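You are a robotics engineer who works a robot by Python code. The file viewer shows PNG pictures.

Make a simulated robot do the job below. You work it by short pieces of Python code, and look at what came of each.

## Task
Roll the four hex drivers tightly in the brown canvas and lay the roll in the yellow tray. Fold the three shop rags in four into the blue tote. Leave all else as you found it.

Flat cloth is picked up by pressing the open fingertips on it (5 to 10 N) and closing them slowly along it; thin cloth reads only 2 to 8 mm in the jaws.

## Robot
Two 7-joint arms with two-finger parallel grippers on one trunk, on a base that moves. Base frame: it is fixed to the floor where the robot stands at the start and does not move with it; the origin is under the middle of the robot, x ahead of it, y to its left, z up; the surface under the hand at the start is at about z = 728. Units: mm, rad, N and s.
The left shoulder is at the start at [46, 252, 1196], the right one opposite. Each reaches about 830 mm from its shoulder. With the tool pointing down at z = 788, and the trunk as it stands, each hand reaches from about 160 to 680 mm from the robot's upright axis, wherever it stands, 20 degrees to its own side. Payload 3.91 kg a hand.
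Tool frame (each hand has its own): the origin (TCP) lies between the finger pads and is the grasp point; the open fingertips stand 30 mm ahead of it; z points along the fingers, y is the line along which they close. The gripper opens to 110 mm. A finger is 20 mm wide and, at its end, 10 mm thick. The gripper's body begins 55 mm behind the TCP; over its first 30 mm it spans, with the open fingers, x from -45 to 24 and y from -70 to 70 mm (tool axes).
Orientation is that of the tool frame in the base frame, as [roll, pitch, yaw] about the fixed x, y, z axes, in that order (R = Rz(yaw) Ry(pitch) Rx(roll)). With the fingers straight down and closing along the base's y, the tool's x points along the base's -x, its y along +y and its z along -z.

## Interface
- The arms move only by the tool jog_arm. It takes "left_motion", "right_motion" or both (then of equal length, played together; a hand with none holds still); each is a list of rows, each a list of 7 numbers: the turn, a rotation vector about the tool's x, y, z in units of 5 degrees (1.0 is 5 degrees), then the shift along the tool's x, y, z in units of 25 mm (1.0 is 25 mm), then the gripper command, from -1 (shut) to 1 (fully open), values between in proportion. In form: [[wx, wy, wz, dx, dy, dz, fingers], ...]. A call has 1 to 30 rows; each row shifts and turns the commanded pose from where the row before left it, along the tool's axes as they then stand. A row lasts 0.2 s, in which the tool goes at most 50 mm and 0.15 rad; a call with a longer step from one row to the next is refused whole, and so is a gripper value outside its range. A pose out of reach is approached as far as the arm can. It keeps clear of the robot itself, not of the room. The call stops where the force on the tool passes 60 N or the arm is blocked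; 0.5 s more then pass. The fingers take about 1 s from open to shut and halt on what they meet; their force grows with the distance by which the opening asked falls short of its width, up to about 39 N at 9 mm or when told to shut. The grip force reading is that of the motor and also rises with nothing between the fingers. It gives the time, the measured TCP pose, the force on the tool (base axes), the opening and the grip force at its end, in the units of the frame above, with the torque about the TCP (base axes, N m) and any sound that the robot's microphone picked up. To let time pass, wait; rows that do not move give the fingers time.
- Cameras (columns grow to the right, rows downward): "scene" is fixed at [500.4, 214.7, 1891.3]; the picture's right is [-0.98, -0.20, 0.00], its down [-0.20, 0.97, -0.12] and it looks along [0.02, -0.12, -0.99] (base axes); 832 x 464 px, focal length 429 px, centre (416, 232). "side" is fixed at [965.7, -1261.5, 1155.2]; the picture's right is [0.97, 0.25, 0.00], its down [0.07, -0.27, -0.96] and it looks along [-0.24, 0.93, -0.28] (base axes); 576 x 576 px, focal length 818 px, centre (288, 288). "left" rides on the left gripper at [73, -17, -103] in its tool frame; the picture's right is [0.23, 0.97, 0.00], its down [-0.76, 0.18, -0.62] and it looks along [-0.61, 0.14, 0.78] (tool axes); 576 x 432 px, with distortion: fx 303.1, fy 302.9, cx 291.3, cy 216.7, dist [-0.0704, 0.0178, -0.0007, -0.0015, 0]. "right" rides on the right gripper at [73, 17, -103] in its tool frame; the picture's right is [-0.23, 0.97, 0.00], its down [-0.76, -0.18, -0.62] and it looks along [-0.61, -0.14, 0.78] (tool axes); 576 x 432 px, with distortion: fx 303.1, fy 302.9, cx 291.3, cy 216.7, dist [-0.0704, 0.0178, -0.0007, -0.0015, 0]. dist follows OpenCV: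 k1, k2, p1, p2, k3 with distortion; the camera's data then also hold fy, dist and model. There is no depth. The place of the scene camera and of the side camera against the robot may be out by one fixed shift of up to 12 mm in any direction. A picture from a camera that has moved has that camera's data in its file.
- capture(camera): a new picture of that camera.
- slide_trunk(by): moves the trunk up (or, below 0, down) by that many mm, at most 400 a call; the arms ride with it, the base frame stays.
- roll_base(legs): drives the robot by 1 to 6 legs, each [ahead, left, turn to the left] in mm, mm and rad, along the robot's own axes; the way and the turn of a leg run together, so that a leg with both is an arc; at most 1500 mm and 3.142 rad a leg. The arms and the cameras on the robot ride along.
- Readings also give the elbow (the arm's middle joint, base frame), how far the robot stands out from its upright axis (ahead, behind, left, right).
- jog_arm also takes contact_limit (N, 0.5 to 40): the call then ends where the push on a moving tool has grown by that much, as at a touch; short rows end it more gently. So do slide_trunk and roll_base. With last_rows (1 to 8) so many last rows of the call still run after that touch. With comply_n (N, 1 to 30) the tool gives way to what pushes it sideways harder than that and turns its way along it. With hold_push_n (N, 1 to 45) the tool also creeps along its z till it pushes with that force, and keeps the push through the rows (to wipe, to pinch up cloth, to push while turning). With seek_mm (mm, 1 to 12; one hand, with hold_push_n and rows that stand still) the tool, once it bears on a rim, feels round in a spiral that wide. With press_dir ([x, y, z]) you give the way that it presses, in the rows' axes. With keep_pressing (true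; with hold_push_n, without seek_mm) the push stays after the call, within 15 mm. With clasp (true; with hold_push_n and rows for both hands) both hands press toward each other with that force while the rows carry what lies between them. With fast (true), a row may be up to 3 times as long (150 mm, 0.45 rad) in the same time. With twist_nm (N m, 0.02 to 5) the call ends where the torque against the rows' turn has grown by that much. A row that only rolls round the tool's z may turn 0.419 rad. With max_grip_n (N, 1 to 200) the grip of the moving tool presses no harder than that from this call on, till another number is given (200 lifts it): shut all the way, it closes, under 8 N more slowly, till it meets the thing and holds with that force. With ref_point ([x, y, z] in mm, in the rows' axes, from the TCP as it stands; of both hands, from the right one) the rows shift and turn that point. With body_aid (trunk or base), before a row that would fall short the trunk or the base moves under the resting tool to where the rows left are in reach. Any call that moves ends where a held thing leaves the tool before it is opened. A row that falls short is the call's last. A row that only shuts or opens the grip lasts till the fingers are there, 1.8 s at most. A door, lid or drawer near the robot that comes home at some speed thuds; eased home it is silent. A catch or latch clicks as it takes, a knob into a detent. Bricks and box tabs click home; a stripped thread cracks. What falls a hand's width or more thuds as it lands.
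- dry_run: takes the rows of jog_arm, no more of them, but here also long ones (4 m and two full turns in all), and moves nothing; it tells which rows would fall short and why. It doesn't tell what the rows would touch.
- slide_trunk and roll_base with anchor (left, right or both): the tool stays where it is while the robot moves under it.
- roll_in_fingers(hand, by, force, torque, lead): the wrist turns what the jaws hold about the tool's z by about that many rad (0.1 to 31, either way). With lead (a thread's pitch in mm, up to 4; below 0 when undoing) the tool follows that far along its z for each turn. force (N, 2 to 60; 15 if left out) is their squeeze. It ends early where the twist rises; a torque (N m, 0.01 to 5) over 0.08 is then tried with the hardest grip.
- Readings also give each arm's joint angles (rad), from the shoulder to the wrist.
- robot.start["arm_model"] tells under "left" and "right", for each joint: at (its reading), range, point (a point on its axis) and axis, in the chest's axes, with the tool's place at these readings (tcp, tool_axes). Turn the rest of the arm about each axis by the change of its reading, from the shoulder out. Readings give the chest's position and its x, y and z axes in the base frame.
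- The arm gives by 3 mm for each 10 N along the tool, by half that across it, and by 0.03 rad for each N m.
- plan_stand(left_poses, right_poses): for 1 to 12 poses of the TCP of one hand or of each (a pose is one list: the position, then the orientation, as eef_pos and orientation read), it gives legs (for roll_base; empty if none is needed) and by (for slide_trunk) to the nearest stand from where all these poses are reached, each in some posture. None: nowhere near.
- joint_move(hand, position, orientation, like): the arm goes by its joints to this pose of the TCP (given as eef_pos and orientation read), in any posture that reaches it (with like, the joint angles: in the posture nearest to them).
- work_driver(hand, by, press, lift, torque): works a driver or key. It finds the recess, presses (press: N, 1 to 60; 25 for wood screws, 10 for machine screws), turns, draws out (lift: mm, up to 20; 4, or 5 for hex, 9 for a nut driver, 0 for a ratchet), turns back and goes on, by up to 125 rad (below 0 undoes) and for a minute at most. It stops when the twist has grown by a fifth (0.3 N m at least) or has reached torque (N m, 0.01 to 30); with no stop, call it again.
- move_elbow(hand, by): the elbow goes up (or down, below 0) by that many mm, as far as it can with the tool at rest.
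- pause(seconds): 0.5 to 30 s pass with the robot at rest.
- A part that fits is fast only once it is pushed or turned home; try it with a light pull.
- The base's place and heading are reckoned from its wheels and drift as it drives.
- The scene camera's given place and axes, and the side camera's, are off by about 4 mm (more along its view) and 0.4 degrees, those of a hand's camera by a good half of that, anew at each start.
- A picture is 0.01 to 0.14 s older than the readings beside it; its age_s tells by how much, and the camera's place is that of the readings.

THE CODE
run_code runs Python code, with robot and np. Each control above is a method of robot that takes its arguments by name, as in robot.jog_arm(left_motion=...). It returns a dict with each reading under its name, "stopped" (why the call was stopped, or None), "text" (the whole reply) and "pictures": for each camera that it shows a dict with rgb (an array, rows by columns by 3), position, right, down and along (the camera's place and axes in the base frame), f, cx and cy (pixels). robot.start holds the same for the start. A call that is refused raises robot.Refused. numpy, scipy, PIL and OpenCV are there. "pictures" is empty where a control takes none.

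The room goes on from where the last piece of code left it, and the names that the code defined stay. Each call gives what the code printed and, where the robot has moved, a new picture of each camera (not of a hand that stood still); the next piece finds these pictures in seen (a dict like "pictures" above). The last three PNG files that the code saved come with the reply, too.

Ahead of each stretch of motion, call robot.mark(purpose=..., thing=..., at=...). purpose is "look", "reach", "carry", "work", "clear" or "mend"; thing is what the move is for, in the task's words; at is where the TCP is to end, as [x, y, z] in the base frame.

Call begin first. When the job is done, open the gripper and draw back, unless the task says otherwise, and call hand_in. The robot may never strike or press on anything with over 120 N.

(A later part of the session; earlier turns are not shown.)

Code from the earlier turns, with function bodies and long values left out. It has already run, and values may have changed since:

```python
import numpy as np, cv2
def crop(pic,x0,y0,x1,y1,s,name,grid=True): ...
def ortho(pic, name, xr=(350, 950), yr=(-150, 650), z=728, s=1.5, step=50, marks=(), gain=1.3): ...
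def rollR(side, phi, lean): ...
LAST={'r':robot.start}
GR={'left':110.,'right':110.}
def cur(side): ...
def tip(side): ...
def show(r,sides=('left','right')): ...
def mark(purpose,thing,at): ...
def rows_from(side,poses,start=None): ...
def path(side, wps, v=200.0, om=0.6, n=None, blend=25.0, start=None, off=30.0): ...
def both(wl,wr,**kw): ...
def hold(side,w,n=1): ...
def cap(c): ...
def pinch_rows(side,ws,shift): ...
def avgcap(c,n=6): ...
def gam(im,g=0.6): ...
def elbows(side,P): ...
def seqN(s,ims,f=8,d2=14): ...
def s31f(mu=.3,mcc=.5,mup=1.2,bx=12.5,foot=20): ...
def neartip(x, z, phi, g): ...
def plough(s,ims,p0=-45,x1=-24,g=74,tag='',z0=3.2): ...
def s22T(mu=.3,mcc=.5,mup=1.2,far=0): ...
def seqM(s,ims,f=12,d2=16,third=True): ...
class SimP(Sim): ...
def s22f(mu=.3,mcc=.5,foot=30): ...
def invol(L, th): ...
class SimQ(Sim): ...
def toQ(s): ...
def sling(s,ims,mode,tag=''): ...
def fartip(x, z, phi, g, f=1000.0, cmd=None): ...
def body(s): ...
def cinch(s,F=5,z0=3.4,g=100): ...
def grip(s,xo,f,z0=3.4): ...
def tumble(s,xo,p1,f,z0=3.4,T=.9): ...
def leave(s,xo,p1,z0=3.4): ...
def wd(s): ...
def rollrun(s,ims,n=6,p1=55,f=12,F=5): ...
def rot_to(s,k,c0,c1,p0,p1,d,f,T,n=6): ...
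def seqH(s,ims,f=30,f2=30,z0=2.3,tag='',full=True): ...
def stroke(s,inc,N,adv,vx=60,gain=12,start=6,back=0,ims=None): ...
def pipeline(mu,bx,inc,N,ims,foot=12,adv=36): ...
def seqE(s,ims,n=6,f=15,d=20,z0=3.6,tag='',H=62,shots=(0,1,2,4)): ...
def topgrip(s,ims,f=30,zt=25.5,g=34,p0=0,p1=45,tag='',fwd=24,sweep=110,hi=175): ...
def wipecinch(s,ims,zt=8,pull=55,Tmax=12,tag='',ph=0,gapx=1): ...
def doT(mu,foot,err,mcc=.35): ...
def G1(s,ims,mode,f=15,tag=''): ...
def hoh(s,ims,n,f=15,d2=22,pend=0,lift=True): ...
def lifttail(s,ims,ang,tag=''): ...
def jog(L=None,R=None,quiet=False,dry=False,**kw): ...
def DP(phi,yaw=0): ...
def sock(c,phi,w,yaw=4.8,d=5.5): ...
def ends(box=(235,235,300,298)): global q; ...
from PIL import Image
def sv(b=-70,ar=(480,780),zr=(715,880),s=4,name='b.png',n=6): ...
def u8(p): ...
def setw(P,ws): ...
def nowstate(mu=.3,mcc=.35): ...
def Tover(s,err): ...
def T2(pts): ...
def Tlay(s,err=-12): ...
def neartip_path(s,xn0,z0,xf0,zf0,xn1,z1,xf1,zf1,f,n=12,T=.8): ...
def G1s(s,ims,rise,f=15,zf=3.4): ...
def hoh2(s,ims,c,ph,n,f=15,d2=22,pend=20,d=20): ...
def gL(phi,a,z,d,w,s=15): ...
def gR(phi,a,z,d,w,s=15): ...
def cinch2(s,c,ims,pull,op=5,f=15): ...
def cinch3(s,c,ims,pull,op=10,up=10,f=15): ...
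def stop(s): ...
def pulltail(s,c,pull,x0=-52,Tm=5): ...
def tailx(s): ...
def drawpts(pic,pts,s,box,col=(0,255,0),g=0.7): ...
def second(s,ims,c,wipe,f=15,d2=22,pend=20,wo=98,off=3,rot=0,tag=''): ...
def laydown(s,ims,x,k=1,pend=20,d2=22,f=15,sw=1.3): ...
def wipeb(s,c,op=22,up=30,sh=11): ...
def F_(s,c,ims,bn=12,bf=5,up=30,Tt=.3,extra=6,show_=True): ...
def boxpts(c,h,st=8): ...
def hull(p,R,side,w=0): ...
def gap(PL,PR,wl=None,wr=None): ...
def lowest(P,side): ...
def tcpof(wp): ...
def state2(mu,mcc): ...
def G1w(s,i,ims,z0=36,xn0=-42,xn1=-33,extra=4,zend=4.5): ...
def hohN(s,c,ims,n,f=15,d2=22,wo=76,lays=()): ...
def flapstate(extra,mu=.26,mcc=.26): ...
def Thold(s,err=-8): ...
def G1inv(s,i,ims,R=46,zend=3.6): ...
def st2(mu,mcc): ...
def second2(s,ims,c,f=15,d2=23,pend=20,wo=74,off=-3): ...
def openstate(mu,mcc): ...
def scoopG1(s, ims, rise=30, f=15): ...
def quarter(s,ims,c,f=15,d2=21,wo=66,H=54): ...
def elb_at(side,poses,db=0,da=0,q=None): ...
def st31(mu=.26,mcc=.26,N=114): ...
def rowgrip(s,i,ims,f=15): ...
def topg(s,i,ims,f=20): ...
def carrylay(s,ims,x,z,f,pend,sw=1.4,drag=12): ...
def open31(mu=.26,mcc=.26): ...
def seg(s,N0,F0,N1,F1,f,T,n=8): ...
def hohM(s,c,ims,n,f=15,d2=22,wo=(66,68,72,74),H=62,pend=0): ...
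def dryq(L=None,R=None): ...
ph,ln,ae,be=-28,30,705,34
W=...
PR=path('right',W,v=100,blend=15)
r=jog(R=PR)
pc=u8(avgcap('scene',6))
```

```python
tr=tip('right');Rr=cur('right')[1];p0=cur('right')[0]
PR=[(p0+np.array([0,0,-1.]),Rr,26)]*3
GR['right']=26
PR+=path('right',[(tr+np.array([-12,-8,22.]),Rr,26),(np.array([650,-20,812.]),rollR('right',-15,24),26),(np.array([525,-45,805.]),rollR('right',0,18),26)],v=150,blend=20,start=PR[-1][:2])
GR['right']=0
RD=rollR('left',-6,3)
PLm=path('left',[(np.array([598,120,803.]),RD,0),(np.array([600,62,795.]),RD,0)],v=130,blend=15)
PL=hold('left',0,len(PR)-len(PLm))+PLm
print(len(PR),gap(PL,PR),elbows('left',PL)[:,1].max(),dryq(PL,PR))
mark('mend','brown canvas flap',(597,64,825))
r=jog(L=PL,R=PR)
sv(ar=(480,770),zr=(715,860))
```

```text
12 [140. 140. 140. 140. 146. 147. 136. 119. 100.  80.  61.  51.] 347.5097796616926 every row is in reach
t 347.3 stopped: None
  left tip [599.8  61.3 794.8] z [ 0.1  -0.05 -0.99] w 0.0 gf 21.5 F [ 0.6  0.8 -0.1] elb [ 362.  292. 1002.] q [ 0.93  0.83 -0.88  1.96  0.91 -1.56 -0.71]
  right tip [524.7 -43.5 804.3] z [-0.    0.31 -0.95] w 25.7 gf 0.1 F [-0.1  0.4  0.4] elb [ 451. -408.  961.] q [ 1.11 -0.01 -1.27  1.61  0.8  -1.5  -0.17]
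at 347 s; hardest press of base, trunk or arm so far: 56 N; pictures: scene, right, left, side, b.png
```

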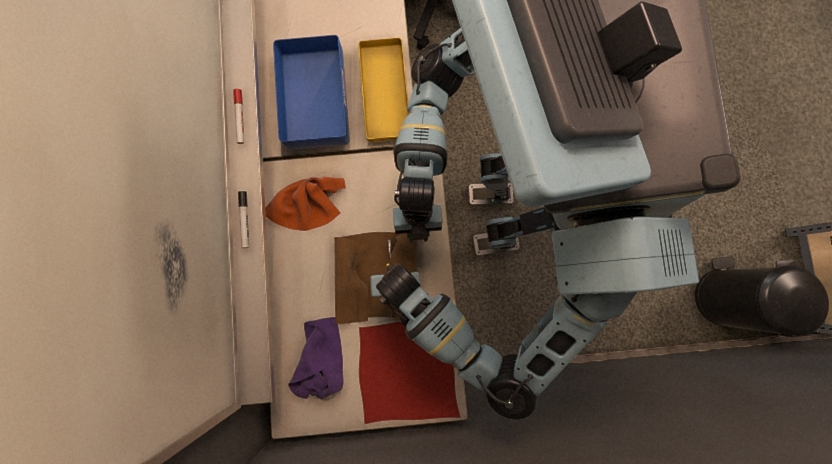

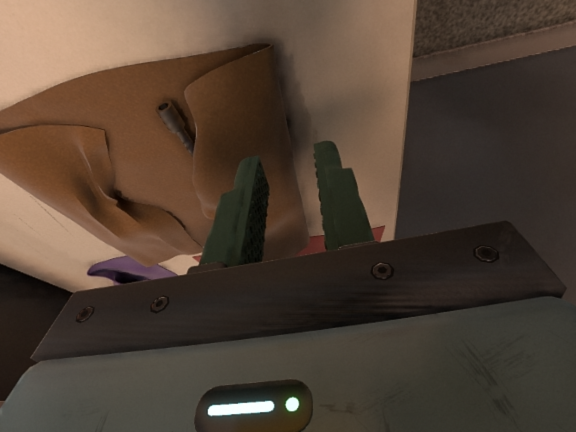

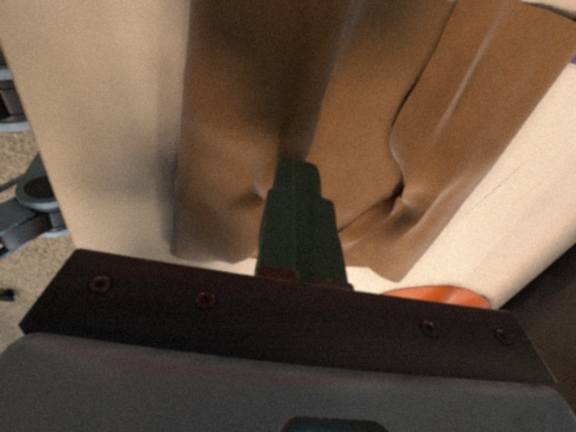

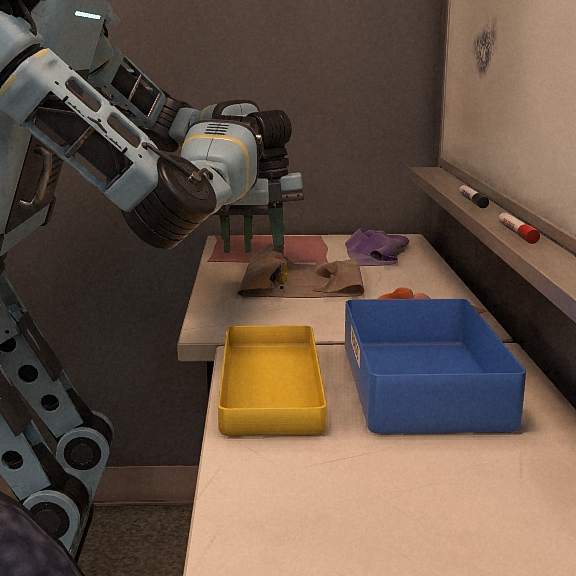

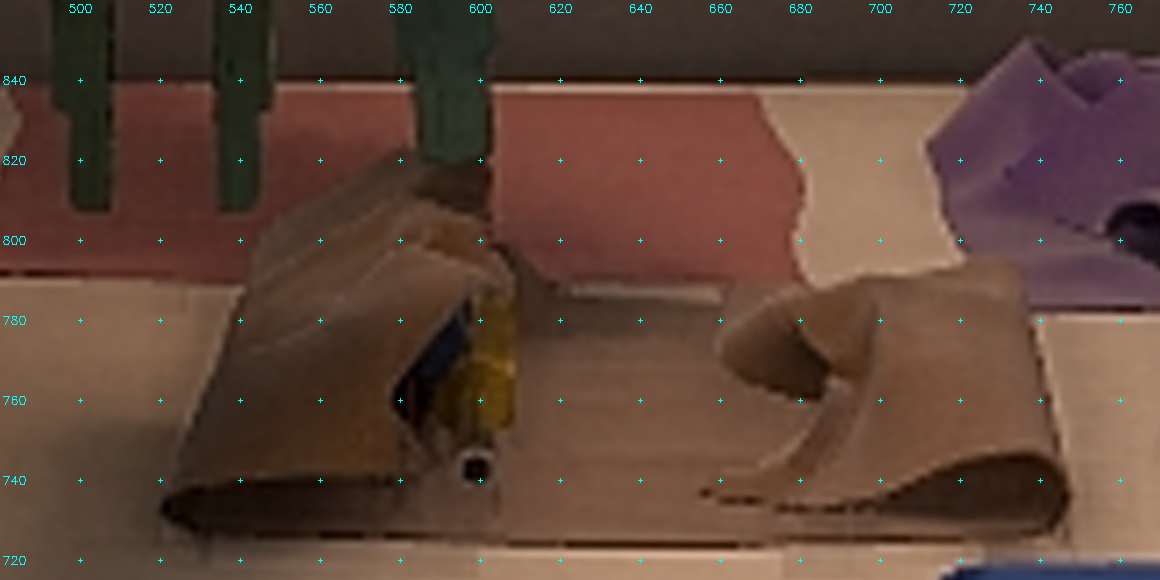

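```python
mark('mend','brown canvas flap',(502,64,768))
W=[(np.array([a,62,z],float),RD,0) for a,z in ((598,780.5),(572,780),(562,766),(552,762),(535,761),(523,744),(516,738.5),(505,738.5))]
PL=path('left',W,v=45,blend=4)
print(len(PL),gap(PL,hold('right',26,len(PL))).min(),elbows('left',PL)[:,1].max())
r=jog(L=PL,contact_limit=4)
sv(ar=(450,740),zr=(715,860))
pc=u8(avgcap('scene',6)); ortho(pc,'a.png',xr=(450,770),yr=(-130,210),z=740,s=3,step=20,gain=1.6)
```

```text
16 49.0 318.7322145952926
t 352.6 stopped: None
  left tip [504.8  62.7 737.7] z [ 0.11 -0.05 -0.99] w 0.0 gf 22.0 F [0.8 0.7 0.2] elb [297. 318. 997.] q [ 0.67  0.94 -0.95  2.15  0.72 -1.41 -0.56]
at 353 s; hardest press of base, trunk or arm so far: 56 N; pictures: scene, left, side, b.png, a.png
```

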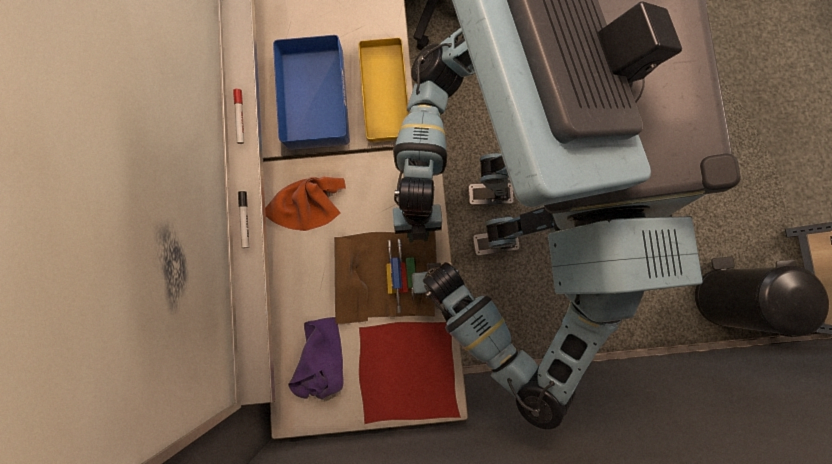

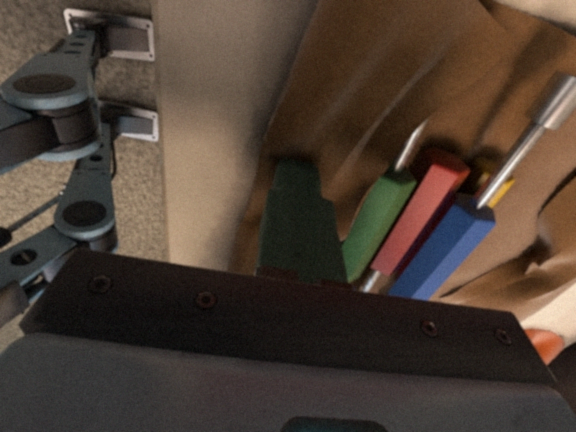

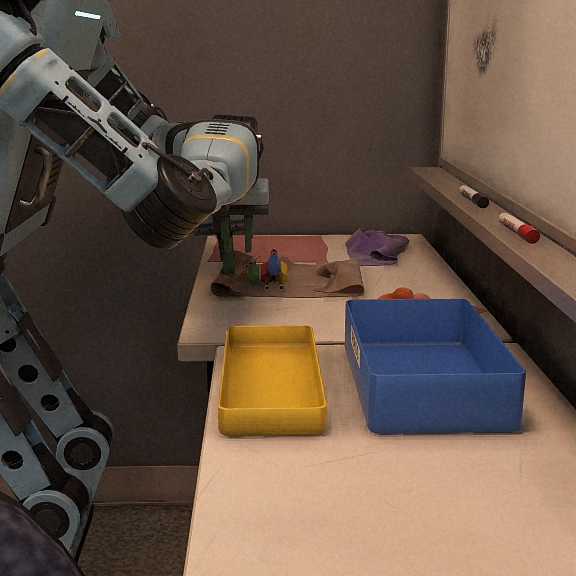

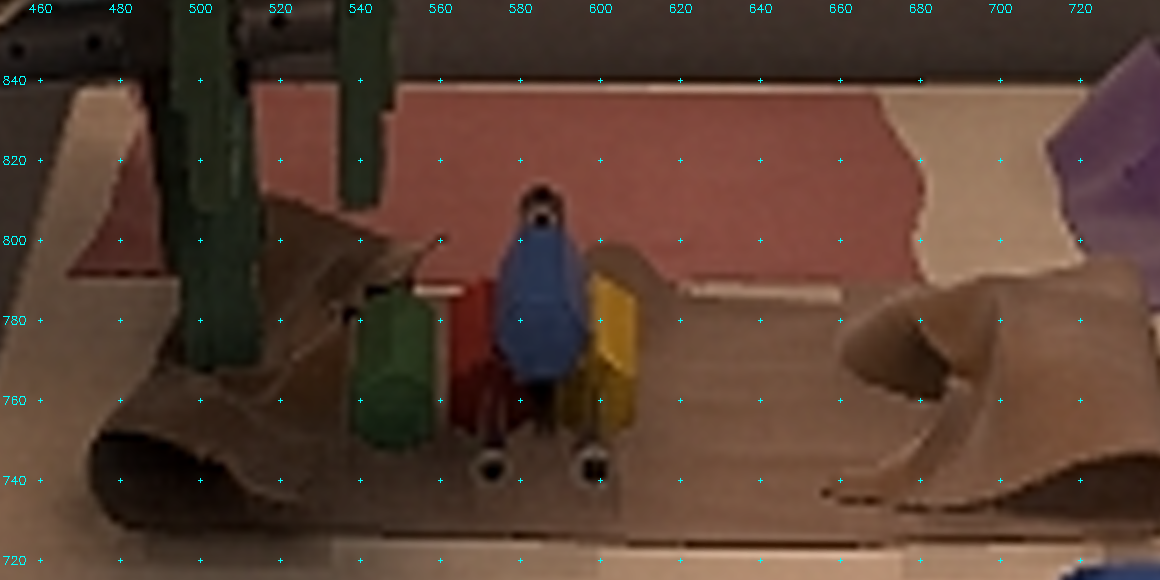

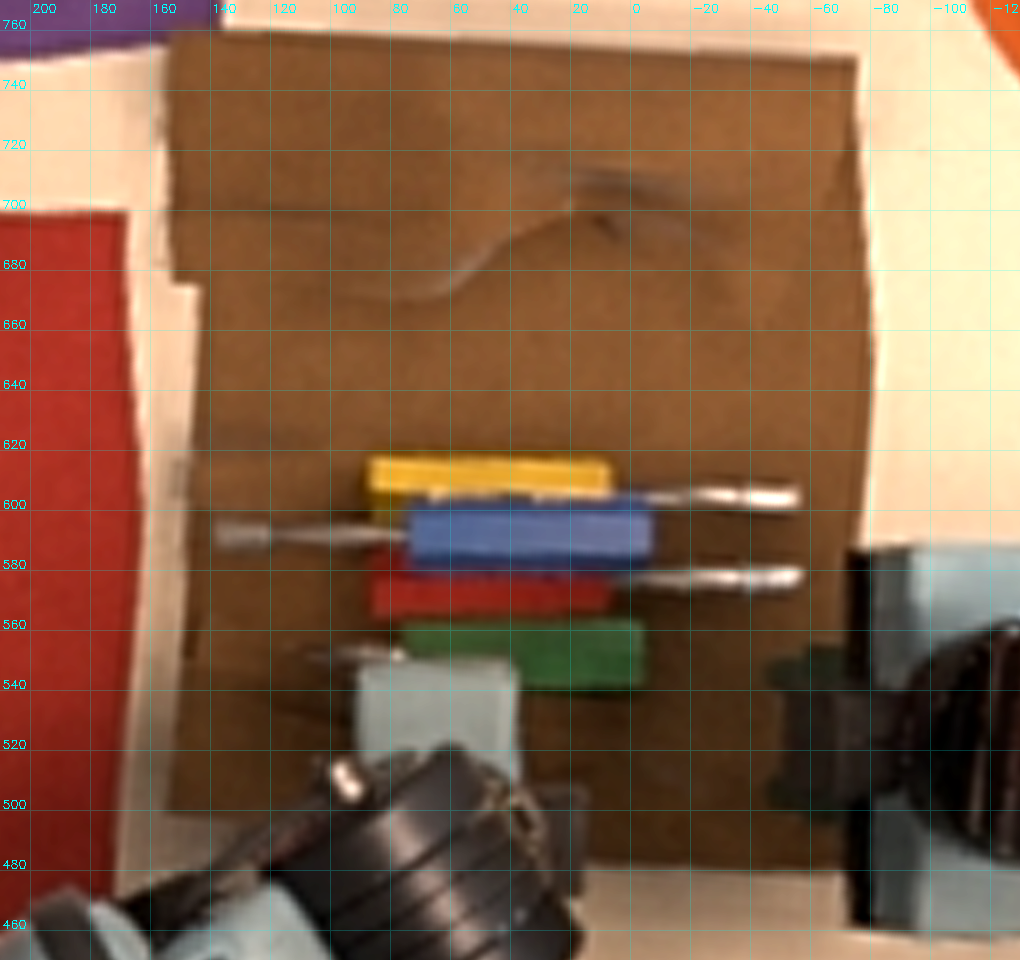

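```python
tl=tip('left')
PL=path('left',[(tl+np.array([-4,3,20.]),RD,10),(np.array([518,107,766.]),rollR('left',0,0),26)],v=90,blend=10,n=6)
PL=setw(PL,[0,13,20,26,26,26])
PR=setw(path('right',[(np.array([506,-26,765.]),rollR('right',0,15),26)],n=6),26)
print(gap(PL,PR),elbows('left',PL)[:,1].round())
mark('reach','brown canvas flap',(506,-34,794))
r=jog(L=PL,R=PR,max_grip_n=200)
sv(ar=(450,740),zr=(715,860))
pr=u8(avgcap('right',4));pl=u8(avgcap('left',4))
crop(dict(pr,rgb=gam(pr['rgb'],0.6)),130,0,430,260,3,'a.png');crop(dict(pl,rgb=gam(pl['rgb'],0.6)),160,20,460,280,3,'c.png')
```

```text
[58. 50. 53. 58. 64. 67.] [321. 326. 328. 330. 332. 332.]
t 354.3 stopped: None
  left tip [518.3 106.7 766.2] z [ 0. -0. -1.] w 26.3 gf 0.1 F [0.4 0.3 0.2] elb [ 310.  331. 1022.] q [ 0.77  1.   -0.89  2.1   0.93 -1.52 -0.67]
  right tip [505.4 -26.3 765. ] z [ 0.    0.26 -0.97] w 25.7 gf 0.1 F [-0.5  0.7  0.3] elb [ 437. -383.  953.] q [ 1.08 -0.08 -1.35  1.5   0.73 -1.47 -0.16]
at 354 s; hardest press of base, trunk or arm so far: 56 N; pictures: scene, right, left, side, b.png, a.png, c.png
```

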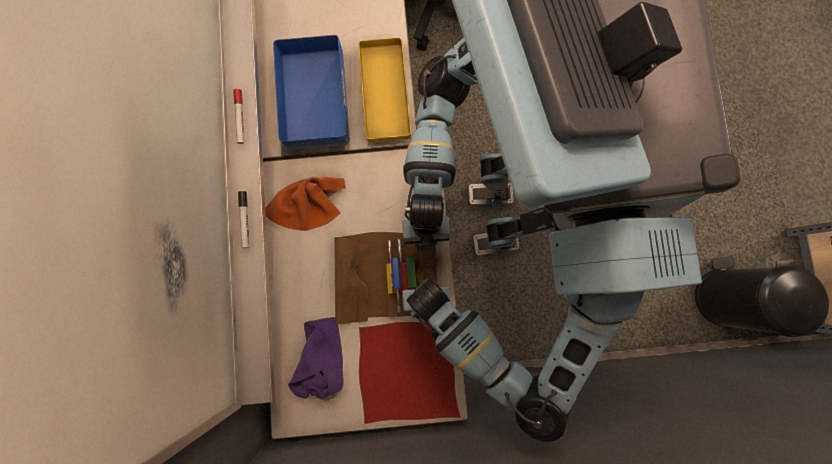

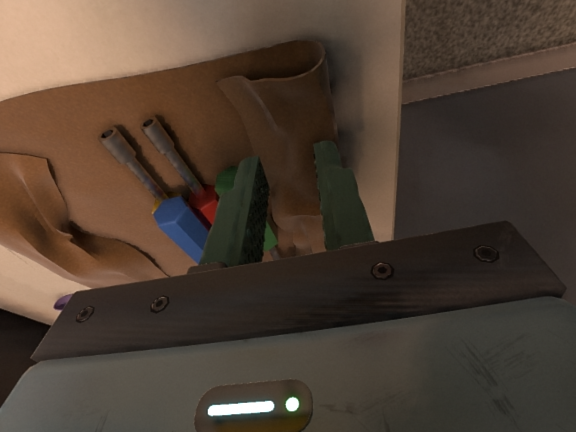

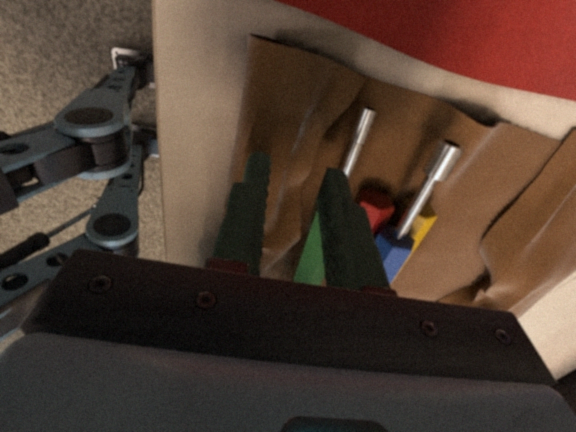

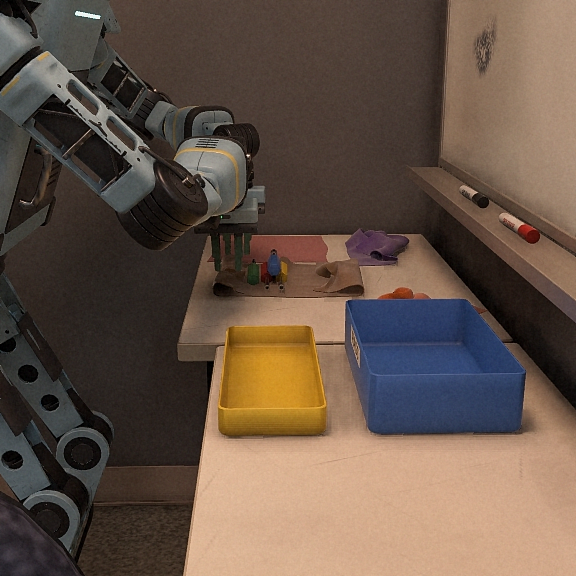

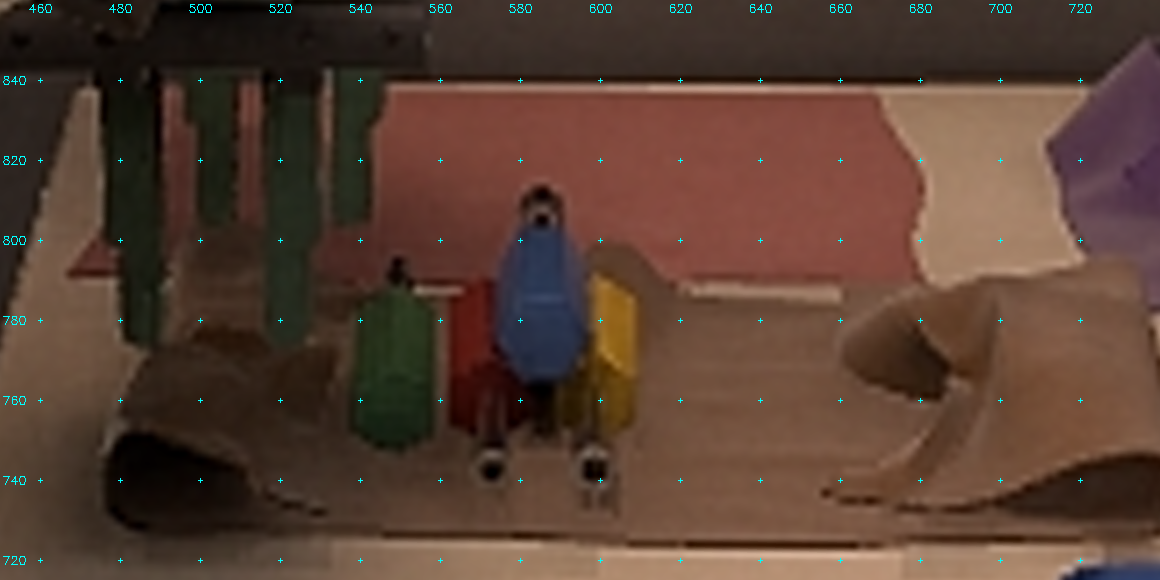

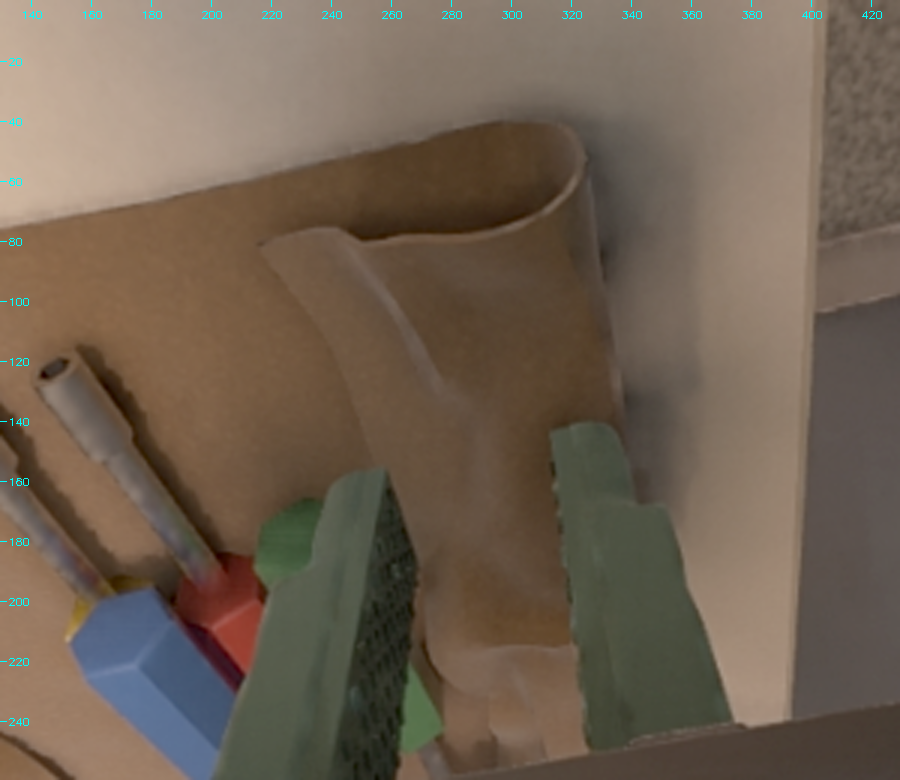

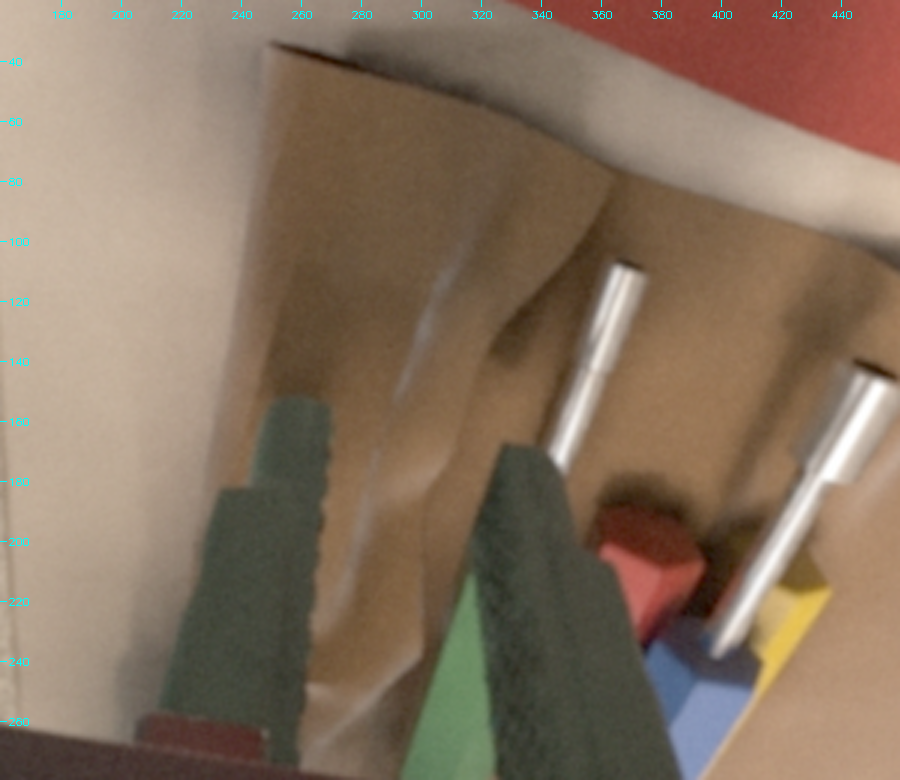

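```python
import inspect, time
ps=avgcap('scene',6); ps['rgb']=np.clip(ps['rgb'],0,255).astype(np.uint8)
Image.fromarray(ps['rgb']).resize((1664,928),Image.LANCZOS).save('a.png')
pl=cap('left');pr=cap('right')
Image.fromarray(np.hstack([pl['rgb'],pr['rgb']])).resize((1728,648),Image.LANCZOS).save('c.png')
sv(-70,(440,800),(715,900),4,'b.png')
show(LAST['r'])
```

```text
t 354.3 stopped: None
  left tip [518.3 106.7 766.2] z [ 0. -0. -1.] w 26.3 gf 0.1 F [0.4 0.3 0.2] elb [ 310.  331. 1022.] q [ 0.77  1.   -0.89  2.1   0.93 -1.52 -0.67]
  right tip [505.4 -26.3 765. ] z [ 0.    0.26 -0.97] w 25.7 gf 0.1 F [-0.5  0.7  0.3] elb [ 437. -383.  953.] q [ 1.08 -0.08 -1.35  1.5   0.73 -1.47 -0.16]
at 354 s; hardest press of base, trunk or arm so far: 56 N; pictures: a.png, c.png, b.png
```

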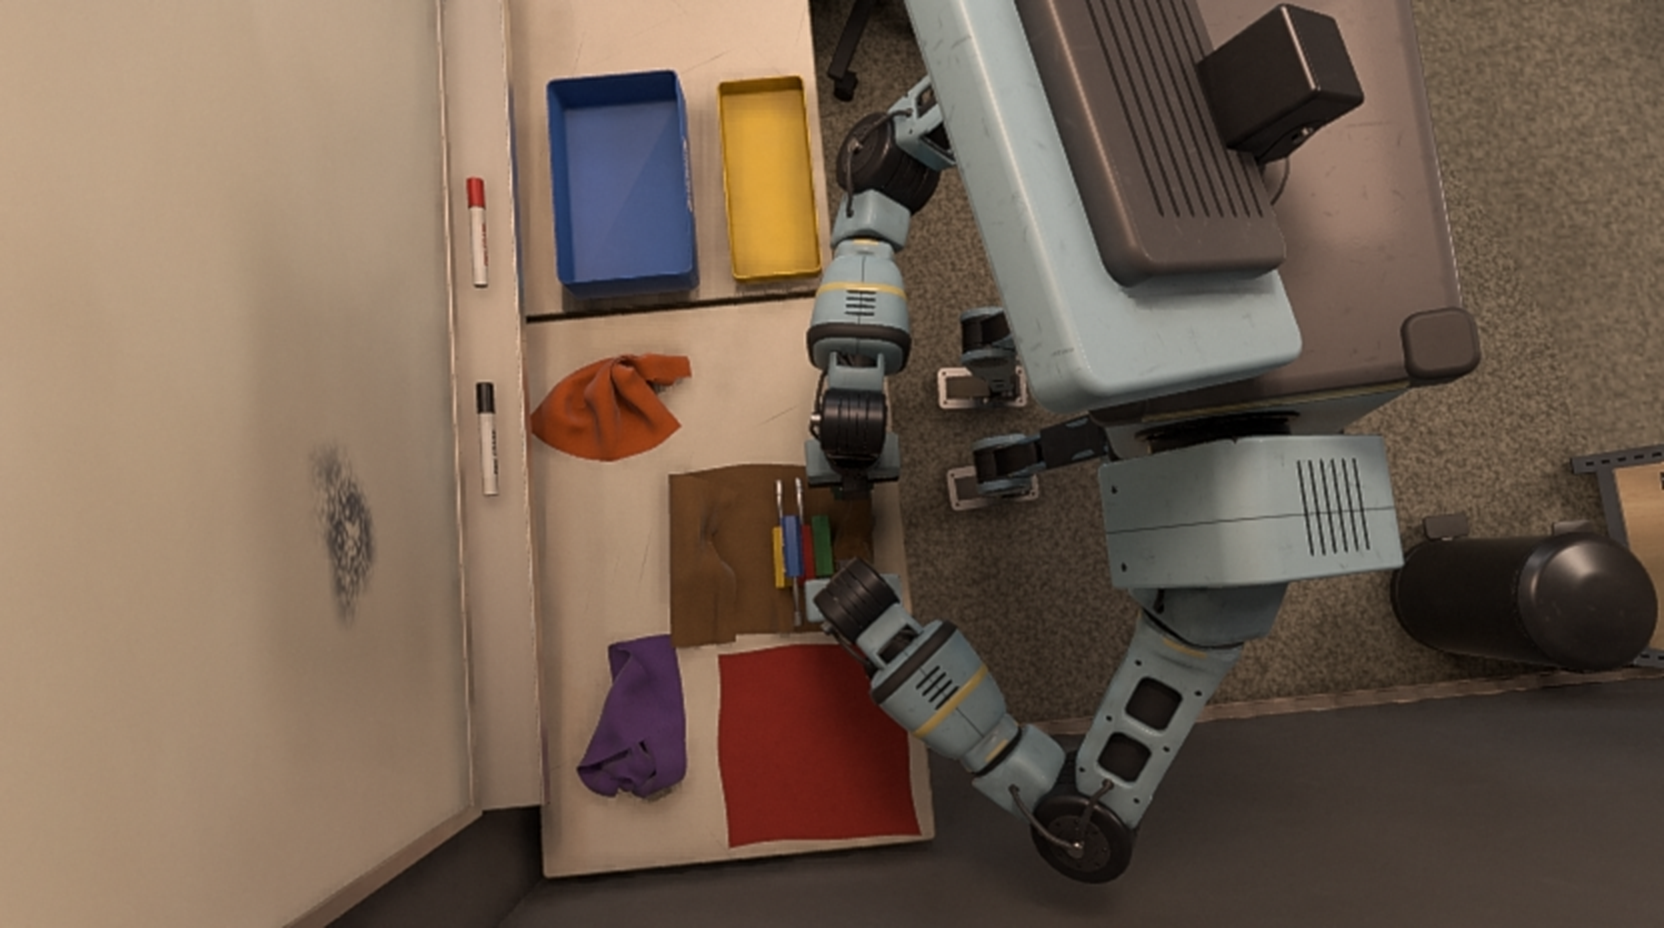

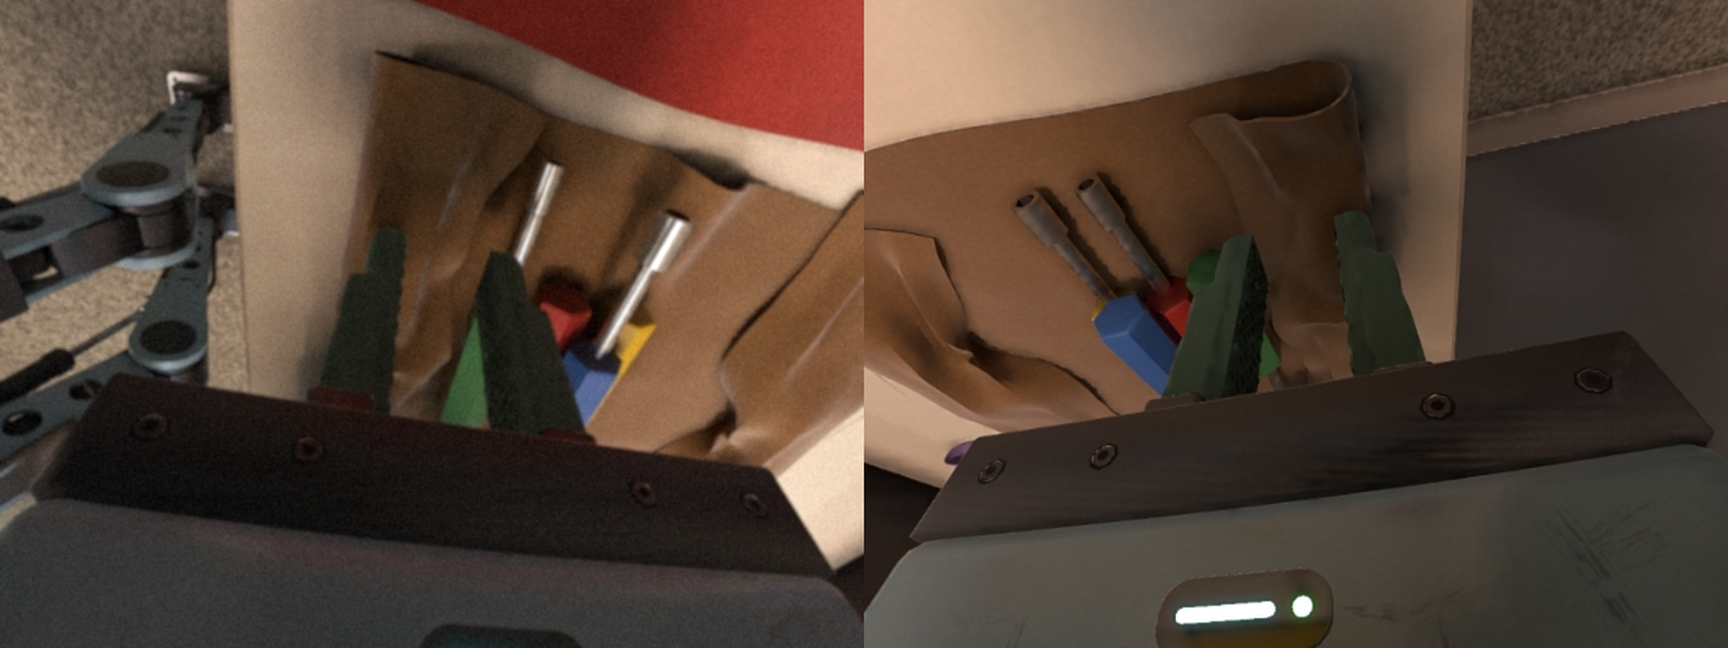

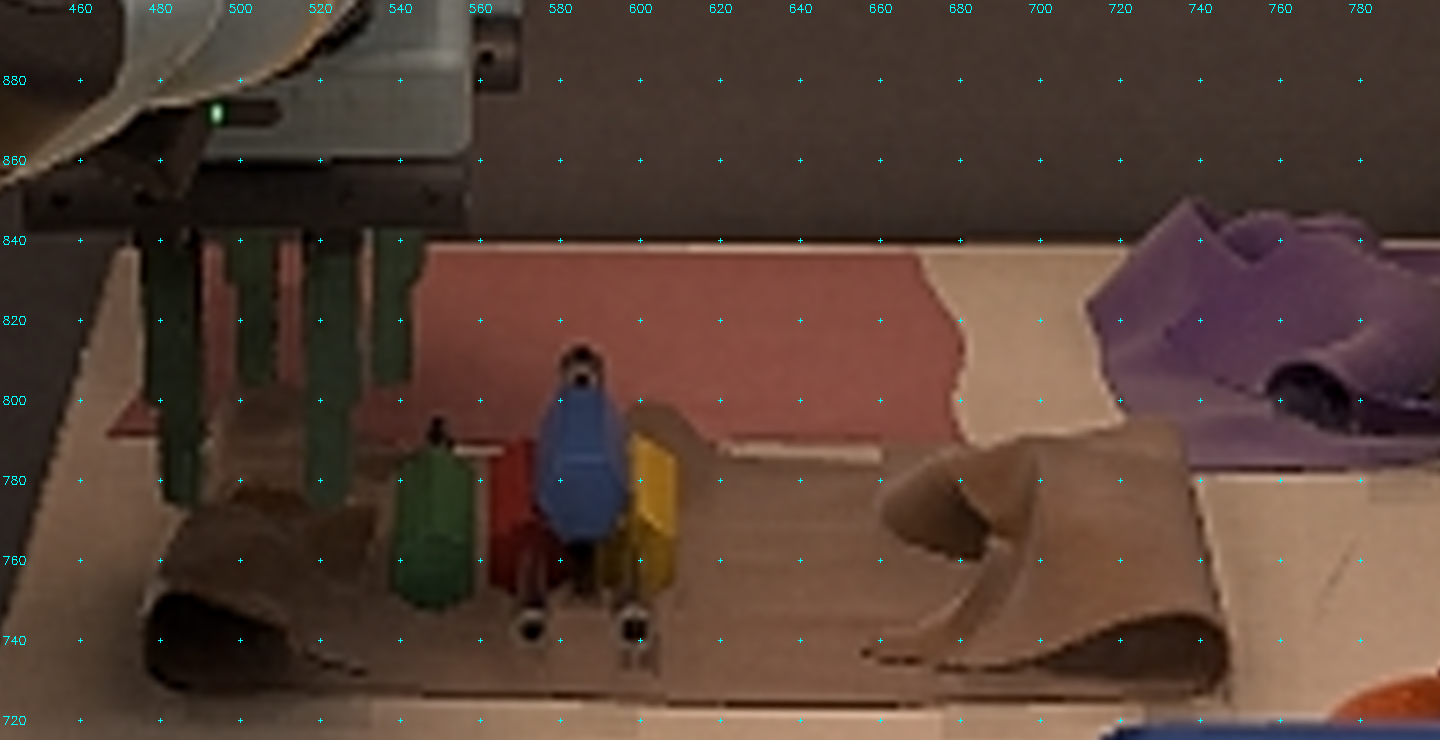

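```python
l=avgcap('left',4);l['rgb']=gam(l['rgb'],.7);rr=avgcap('right',4);rr['rgb']=gam(rr['rgb'],.7)
ortho(l,'a.png',xr=(460,640),yr=(40,170),z=738,s=5,step=10,gain=1,marks=[(515-13,107),(515+13,107)])
ortho(rr,'b.png',xr=(460,640),yr=(-100,30),z=735,s=5,step=10,gain=1,marks=[(505-13,-26),(505+13,-26)])
A=np.array(Image.open('a.png'));B=np.array(Image.open('b.png'));Image.fromarray(np.hstack([A,B])).save('a.png')
import os;os.remove('b.png')
```

```text
at 354 s; hardest press of base, trunk or arm so far: 56 N; pictures: a.png
```

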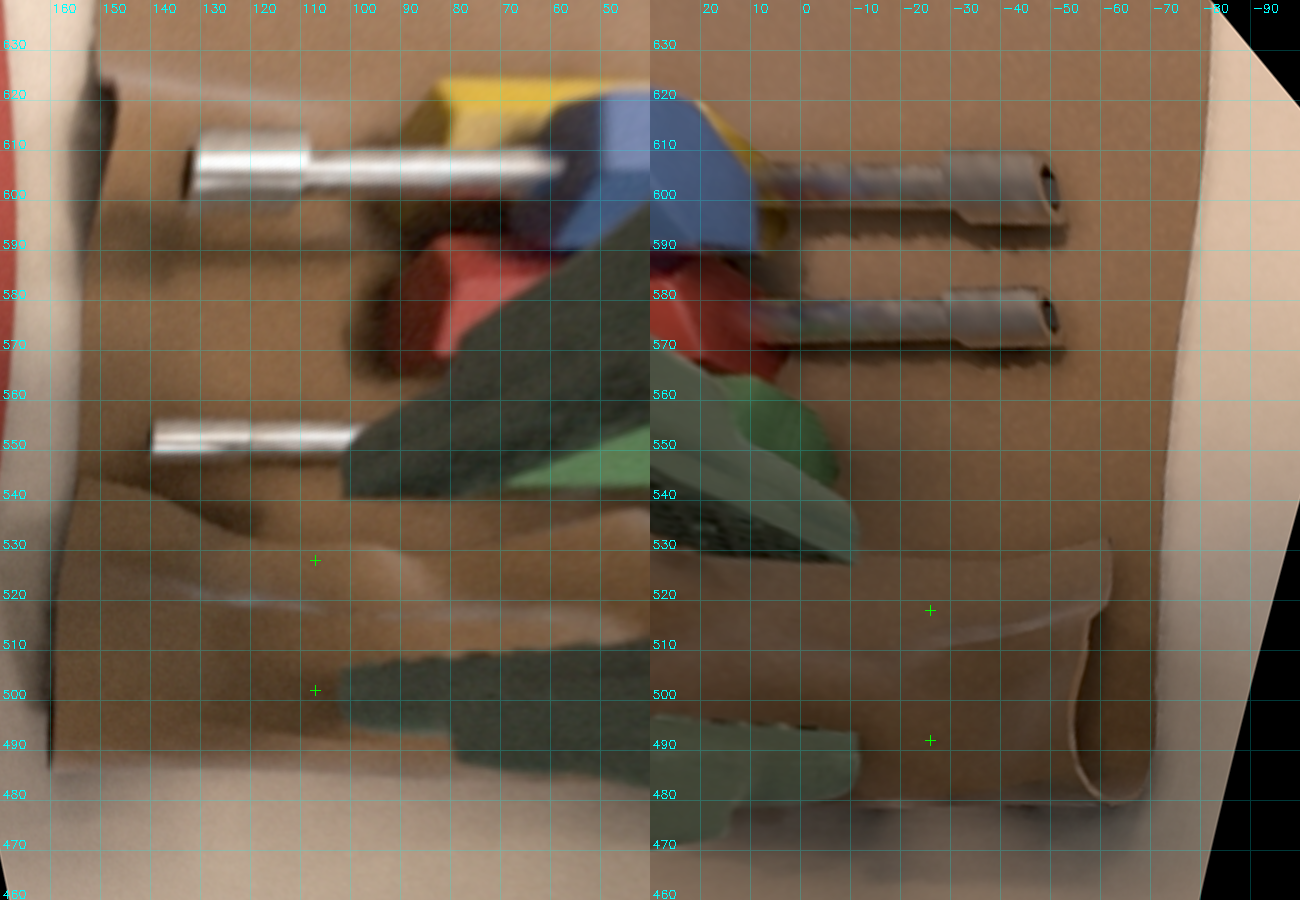

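```python
mark('reach','brown canvas',(512,107,763))
PL,PR=both([((512,107,738),rollR('left',0,0),25)],[((505.4,-26.3,735.5),rollR('right',0,15),26)],v=70)
r=jog(L=setw(PL,25.5),R=setw(PR,26))
mark('work','brown canvas',(512,107,763))
r=jog(L=pinch_rows('left',[25.5,25.5,25.5,22,18,14,0,0],0),R=pinch_rows('right',[26,26,26,22,18,14,0,0],0),hold_push_n=7)
print(r['text'][:300])
l=avgcap('left',3);rr=avgcap('right',3)
Image.fromarray(np.hstack([gam(l['rgb'],.7),gam(rr['rgb'],.7)])).resize((1728,648),Image.LANCZOS).save('c.png')
sv(-30,(440,800),(715,860),4,'b.png')
```

```text
t 355.5 stopped: None
  left tip [511.7 106.6 737.5] z [ 0. -0. -1.] w 26.3 gf 0.1 F [0.6 0.7 0. ] elb [ 303.  328. 1013.] q [ 0.72  0.99 -0.92  2.05  0.87 -1.45 -0.68]
  right tip [505.6 -26.5 735.2] z [ 0.    0.26 -0.97] w 25.7 gf 0.1 F [-0.5  0.7  0.4] elb [ 429. -383.  945.] q [ 1.04 -0.09 -1.37  1.43  0.7  -1.4  -0.19]
t 367.3 stopped: None
  left tip [513.2 106.6 733.6] z [ 0.  0. -1.] w 5.7 gf 6.2 F [0.7 1.1 7.1] elb [ 304.  327. 1011.] q [ 0.72  0.98 -0.92  2.04  0.87 -1.45 -0.68]
  right tip [506.1 -23.4 729.6] z [-0.    0.26 -0.97] w 6.0 gf 4.4 F [0.1 0.6 6.3] elb [ 427. -379.  945.] q [ 1.04 -0.1  -1.37  1.4   0.7  -1.38 -0.21]
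t: 367.3
left_eef_pos: [463.9, 243.9, 763.6]
left_orientation: [3.14, 0.0, 1.854]
left_ft_force: [0.4, 1.3, 7.1]
left_mean force: [0.14, 1.32, 6.72]
left_torque: [-0.06, 0.01, -0.02]
left_gripper_width: 5.7
left_finger_force: 6.2
left_joint angles: [0.721, 0.981, -0.922, 2.039, 0.866, -1.447, -0.682
at 367 s; hardest press of base, trunk or arm so far: 56 N; pictures: scene, right, left, side, c.png, b.png
```

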